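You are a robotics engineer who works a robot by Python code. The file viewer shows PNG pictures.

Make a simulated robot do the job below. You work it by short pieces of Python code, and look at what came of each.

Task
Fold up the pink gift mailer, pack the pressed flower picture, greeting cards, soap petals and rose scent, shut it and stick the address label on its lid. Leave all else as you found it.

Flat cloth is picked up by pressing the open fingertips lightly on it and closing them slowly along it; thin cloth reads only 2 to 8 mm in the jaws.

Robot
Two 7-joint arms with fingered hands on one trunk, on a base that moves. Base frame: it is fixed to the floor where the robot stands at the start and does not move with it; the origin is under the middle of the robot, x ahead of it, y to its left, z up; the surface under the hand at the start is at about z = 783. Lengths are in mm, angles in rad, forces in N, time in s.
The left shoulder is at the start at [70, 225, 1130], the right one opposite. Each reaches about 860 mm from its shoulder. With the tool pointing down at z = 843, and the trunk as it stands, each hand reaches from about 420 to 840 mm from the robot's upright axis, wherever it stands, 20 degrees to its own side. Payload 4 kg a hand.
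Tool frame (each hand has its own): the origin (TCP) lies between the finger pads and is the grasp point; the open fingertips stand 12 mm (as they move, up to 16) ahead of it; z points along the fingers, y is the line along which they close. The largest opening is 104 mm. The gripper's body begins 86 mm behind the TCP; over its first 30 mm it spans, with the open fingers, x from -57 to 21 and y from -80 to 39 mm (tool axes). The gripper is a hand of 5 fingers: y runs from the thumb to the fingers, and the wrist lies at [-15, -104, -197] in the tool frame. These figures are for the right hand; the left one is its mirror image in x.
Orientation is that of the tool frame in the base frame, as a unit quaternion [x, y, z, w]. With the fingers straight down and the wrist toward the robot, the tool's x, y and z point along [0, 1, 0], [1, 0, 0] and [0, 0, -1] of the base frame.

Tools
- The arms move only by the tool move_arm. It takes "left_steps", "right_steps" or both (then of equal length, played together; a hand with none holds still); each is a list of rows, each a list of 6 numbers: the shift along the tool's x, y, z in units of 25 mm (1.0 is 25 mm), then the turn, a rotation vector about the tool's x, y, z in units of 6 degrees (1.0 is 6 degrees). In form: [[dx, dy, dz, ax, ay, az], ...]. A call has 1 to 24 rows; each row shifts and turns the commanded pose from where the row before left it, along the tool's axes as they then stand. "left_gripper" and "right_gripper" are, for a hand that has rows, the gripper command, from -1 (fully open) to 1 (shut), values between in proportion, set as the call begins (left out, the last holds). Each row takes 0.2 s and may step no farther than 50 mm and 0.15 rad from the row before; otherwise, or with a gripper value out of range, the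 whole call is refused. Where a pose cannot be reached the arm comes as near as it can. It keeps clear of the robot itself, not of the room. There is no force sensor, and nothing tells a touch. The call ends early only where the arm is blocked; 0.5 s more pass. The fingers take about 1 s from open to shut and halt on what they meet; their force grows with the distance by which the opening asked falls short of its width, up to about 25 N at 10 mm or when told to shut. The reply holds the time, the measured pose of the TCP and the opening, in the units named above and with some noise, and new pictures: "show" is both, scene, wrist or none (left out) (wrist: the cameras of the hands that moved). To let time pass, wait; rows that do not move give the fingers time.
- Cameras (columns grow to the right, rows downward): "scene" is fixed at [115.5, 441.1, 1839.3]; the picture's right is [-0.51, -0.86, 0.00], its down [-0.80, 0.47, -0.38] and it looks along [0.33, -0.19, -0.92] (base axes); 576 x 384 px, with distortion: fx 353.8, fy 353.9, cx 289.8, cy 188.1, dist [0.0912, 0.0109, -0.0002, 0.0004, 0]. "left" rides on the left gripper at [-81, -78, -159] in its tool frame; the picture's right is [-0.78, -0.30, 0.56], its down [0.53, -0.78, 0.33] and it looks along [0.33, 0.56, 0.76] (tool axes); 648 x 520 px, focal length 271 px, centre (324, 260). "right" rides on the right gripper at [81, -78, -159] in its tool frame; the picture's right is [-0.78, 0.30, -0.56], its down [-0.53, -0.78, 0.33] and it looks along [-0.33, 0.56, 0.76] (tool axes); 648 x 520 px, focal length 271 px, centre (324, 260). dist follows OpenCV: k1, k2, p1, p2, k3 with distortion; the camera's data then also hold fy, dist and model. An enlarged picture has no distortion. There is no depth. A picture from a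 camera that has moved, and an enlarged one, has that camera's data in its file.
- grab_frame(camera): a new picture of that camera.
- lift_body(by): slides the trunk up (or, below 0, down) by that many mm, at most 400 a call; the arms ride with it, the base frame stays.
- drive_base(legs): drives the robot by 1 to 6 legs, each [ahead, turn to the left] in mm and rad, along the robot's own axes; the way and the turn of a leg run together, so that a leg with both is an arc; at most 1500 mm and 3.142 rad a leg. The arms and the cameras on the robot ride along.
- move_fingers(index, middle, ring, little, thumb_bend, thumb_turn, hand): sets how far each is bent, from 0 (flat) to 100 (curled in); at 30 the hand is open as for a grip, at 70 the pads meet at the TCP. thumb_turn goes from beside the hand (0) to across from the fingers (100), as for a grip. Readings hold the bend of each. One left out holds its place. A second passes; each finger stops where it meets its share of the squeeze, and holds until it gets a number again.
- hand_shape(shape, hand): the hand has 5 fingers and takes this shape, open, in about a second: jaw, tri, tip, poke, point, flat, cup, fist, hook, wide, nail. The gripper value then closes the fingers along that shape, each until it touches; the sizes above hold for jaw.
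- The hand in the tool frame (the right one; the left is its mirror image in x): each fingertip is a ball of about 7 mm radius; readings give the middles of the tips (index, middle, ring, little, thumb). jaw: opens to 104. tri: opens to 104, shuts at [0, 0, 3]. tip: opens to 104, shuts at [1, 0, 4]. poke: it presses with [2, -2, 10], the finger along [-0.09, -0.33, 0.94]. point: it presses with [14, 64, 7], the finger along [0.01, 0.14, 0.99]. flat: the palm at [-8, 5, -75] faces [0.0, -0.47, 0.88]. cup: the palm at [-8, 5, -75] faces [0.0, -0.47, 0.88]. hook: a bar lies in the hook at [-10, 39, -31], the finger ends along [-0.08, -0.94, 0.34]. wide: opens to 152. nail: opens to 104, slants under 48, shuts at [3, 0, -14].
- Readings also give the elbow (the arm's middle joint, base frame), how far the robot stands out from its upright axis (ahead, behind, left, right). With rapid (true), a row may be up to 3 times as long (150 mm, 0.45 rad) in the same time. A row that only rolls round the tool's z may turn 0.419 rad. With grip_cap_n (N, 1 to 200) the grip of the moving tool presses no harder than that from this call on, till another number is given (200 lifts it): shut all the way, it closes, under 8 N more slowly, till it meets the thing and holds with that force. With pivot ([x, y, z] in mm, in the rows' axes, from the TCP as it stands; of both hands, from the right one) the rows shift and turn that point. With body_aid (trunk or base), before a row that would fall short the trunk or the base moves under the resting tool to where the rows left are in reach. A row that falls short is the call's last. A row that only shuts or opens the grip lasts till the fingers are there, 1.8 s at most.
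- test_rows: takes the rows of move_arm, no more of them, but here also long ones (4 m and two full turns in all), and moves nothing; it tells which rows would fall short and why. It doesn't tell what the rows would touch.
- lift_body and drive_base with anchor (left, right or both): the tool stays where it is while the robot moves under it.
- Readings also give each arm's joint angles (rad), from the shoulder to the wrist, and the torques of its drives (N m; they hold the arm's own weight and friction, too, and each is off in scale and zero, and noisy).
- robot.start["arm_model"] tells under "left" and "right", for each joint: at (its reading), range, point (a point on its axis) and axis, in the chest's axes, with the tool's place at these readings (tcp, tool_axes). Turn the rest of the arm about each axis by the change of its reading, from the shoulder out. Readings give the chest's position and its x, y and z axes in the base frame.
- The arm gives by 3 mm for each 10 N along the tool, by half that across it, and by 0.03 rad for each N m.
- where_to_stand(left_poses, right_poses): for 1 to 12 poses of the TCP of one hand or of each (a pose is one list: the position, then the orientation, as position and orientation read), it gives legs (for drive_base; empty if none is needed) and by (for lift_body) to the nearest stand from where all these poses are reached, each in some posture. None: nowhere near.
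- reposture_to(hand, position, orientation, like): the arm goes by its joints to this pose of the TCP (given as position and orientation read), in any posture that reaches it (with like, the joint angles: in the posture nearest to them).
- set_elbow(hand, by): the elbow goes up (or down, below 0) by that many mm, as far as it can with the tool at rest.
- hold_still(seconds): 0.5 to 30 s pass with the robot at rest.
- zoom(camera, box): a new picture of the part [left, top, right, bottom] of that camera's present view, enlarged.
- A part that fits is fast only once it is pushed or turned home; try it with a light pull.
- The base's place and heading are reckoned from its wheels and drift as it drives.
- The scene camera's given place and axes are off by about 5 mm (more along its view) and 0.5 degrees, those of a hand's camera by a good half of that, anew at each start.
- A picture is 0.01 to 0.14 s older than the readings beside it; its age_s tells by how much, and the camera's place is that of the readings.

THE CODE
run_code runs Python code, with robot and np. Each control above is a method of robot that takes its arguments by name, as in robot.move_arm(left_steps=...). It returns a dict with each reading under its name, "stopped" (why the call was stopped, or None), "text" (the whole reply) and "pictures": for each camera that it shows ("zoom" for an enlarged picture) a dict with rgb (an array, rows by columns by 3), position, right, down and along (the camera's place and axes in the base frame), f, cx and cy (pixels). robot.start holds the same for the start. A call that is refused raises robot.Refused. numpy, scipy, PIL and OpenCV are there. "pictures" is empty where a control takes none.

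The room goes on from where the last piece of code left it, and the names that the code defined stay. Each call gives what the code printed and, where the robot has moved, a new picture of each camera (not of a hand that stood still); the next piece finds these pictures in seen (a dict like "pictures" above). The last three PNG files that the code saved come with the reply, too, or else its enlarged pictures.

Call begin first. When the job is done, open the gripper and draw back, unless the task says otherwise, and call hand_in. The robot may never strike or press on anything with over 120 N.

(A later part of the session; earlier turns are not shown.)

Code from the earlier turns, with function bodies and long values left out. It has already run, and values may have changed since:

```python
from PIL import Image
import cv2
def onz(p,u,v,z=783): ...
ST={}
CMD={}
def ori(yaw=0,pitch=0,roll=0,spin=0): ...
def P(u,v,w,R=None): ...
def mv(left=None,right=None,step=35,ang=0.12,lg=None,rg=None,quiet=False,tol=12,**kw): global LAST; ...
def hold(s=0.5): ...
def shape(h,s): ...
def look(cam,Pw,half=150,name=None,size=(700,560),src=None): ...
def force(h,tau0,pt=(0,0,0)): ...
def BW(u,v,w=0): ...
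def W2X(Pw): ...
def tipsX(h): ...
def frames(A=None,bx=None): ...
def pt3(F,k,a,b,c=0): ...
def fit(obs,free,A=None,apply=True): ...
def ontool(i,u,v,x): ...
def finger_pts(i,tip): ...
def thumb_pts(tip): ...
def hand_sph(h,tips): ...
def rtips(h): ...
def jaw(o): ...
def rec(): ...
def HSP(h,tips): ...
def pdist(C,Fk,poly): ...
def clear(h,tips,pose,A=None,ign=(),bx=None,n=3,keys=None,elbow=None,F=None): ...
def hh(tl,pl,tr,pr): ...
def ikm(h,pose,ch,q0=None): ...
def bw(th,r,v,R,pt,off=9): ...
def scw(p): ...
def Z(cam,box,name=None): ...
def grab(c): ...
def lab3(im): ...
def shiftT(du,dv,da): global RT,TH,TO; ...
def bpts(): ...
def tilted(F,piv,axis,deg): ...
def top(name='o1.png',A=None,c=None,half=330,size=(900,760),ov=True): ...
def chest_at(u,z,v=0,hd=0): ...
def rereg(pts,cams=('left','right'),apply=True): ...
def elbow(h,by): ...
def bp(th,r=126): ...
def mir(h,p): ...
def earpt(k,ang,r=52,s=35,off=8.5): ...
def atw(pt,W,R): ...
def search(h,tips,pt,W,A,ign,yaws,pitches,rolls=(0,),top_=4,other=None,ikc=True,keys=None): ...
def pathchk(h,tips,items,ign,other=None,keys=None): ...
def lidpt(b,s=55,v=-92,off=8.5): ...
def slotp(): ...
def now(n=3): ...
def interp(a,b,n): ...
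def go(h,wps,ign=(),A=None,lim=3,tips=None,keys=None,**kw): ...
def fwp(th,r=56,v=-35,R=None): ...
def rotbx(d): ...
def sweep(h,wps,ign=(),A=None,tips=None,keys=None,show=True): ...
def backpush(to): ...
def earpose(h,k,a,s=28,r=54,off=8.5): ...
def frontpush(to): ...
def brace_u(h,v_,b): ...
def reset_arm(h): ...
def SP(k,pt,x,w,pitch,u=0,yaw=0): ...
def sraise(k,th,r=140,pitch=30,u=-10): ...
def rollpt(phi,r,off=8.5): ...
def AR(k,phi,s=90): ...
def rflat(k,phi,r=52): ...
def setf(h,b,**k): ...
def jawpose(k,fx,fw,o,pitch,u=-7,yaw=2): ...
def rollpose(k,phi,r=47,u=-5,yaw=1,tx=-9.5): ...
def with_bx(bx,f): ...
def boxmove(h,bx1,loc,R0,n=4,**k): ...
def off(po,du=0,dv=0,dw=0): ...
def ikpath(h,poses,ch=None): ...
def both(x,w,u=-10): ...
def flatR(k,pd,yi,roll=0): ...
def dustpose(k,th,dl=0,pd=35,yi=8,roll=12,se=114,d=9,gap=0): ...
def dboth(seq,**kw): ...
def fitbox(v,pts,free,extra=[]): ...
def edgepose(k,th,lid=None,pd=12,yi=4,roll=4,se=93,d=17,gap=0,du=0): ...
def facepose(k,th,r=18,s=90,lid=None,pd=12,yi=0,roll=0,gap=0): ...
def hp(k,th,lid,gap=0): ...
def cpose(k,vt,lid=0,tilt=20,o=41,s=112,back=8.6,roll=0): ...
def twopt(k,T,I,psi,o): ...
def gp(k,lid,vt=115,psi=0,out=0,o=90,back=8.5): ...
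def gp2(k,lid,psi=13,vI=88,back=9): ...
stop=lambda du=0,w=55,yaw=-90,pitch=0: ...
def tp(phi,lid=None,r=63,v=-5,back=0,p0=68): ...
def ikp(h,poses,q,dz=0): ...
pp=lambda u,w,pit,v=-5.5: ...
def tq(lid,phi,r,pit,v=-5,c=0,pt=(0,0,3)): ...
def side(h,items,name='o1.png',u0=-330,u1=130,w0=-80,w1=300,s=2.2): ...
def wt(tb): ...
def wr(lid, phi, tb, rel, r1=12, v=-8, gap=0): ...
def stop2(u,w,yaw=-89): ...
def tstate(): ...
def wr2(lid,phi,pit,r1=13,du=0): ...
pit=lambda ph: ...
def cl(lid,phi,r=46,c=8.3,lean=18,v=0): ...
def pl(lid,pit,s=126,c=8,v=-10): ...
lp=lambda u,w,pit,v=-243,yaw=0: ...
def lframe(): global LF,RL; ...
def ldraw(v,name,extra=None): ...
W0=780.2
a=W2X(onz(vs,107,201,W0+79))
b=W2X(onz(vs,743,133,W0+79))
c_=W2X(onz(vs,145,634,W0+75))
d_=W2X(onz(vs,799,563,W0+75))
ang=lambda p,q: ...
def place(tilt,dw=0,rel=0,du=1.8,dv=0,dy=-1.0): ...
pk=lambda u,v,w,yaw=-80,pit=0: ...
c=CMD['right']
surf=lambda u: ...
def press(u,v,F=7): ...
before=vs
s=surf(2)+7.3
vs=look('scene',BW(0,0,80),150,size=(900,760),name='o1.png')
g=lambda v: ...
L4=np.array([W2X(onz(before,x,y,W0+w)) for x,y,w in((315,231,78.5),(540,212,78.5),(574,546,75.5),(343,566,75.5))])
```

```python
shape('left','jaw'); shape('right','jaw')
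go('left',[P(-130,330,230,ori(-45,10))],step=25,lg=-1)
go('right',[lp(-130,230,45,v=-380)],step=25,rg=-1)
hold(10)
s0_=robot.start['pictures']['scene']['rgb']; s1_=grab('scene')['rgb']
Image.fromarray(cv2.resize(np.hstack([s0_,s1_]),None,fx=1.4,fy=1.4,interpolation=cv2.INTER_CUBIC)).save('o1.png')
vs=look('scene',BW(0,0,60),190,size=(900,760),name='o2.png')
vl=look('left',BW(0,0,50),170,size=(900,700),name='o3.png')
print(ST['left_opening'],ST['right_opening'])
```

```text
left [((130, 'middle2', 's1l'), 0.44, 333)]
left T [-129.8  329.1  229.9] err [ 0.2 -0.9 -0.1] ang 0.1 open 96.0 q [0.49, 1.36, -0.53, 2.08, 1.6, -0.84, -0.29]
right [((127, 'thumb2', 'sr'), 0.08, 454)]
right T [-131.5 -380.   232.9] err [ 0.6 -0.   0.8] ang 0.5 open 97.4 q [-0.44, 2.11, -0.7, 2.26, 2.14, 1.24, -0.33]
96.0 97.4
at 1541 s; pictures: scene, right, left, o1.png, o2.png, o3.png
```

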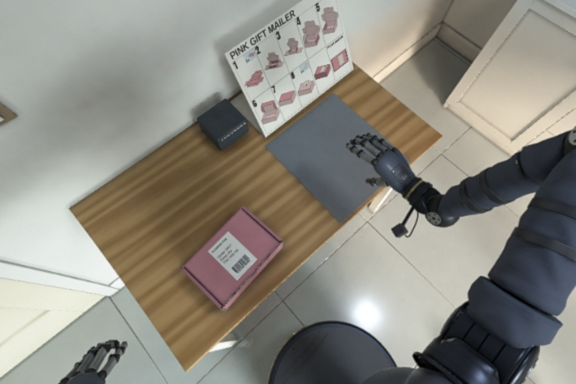

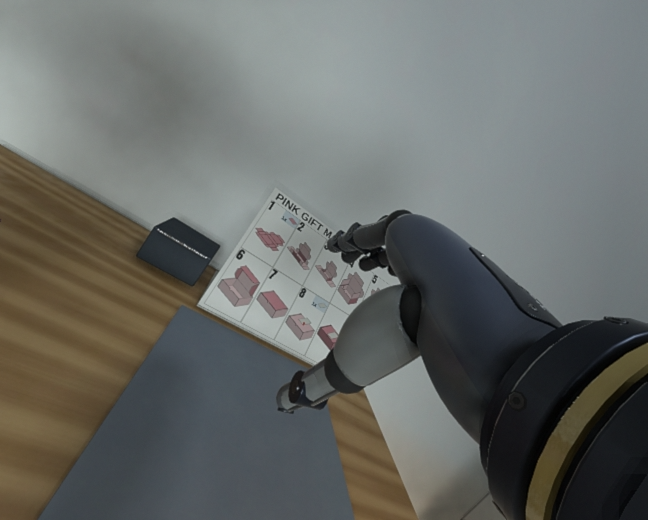

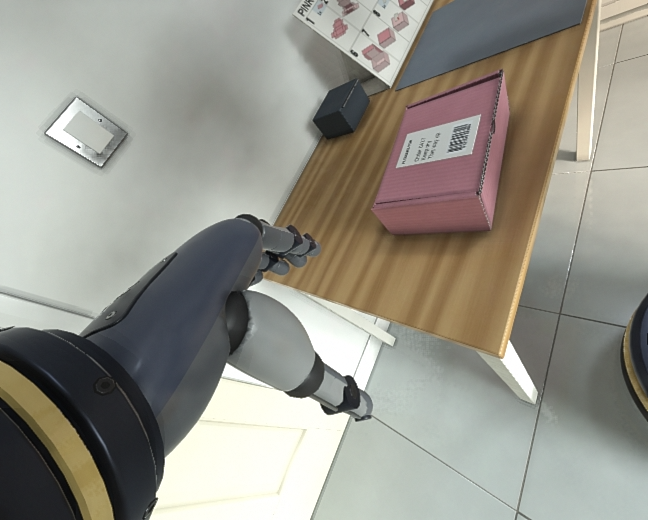

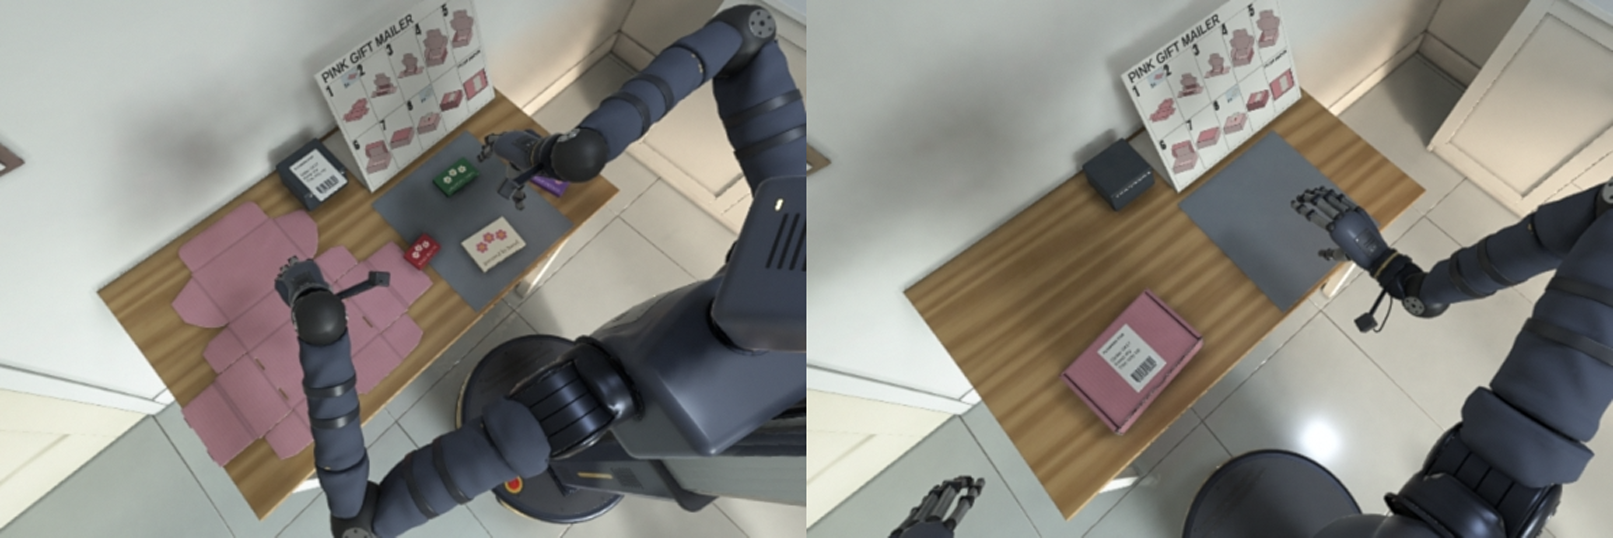

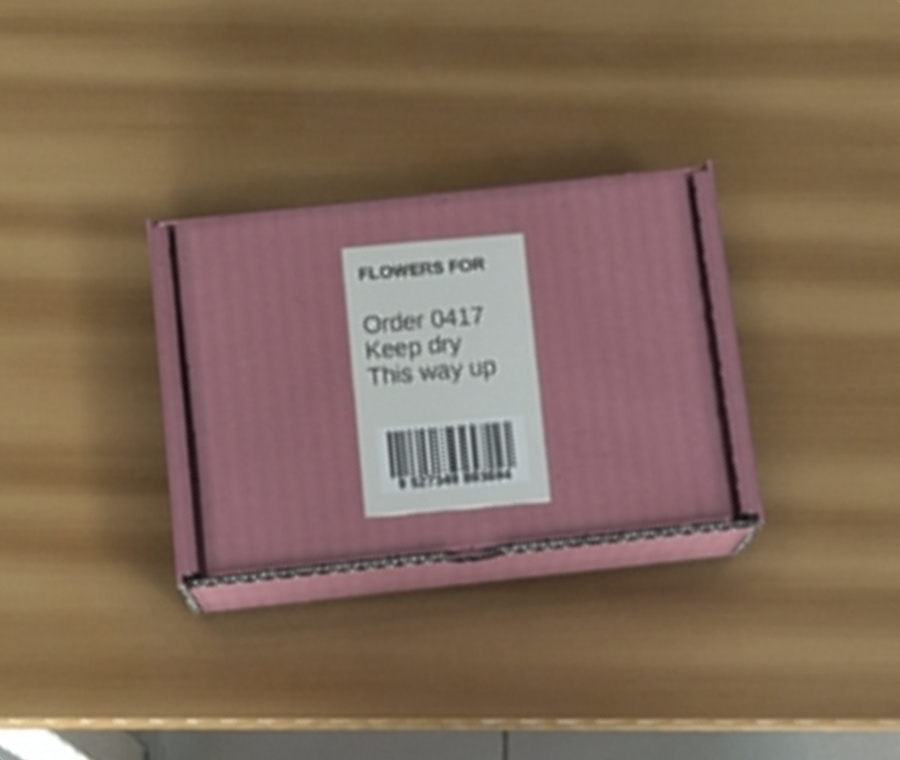

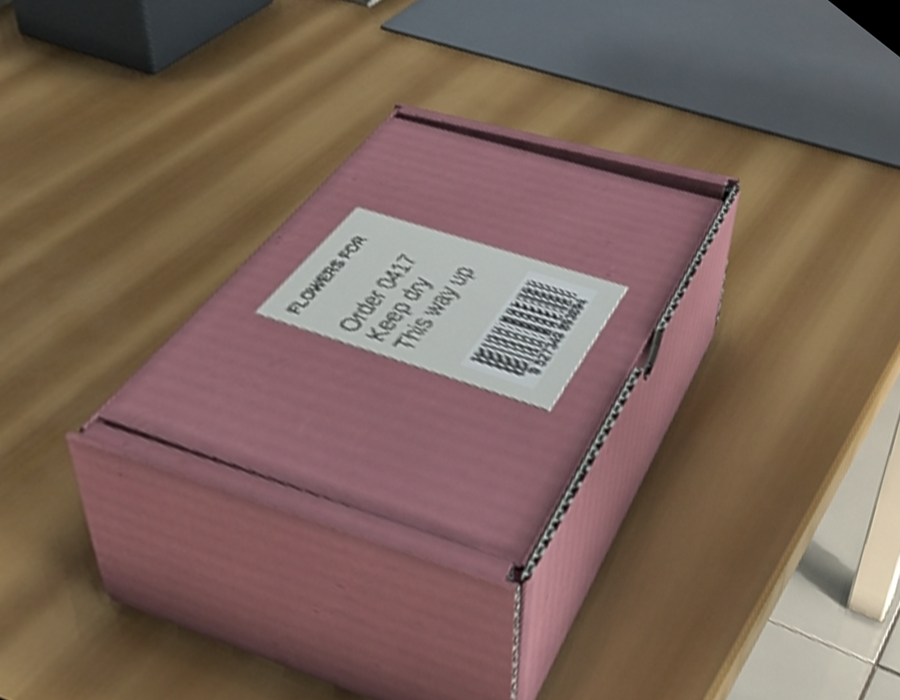

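Request:
hand_in()

```text
Handed in.
```

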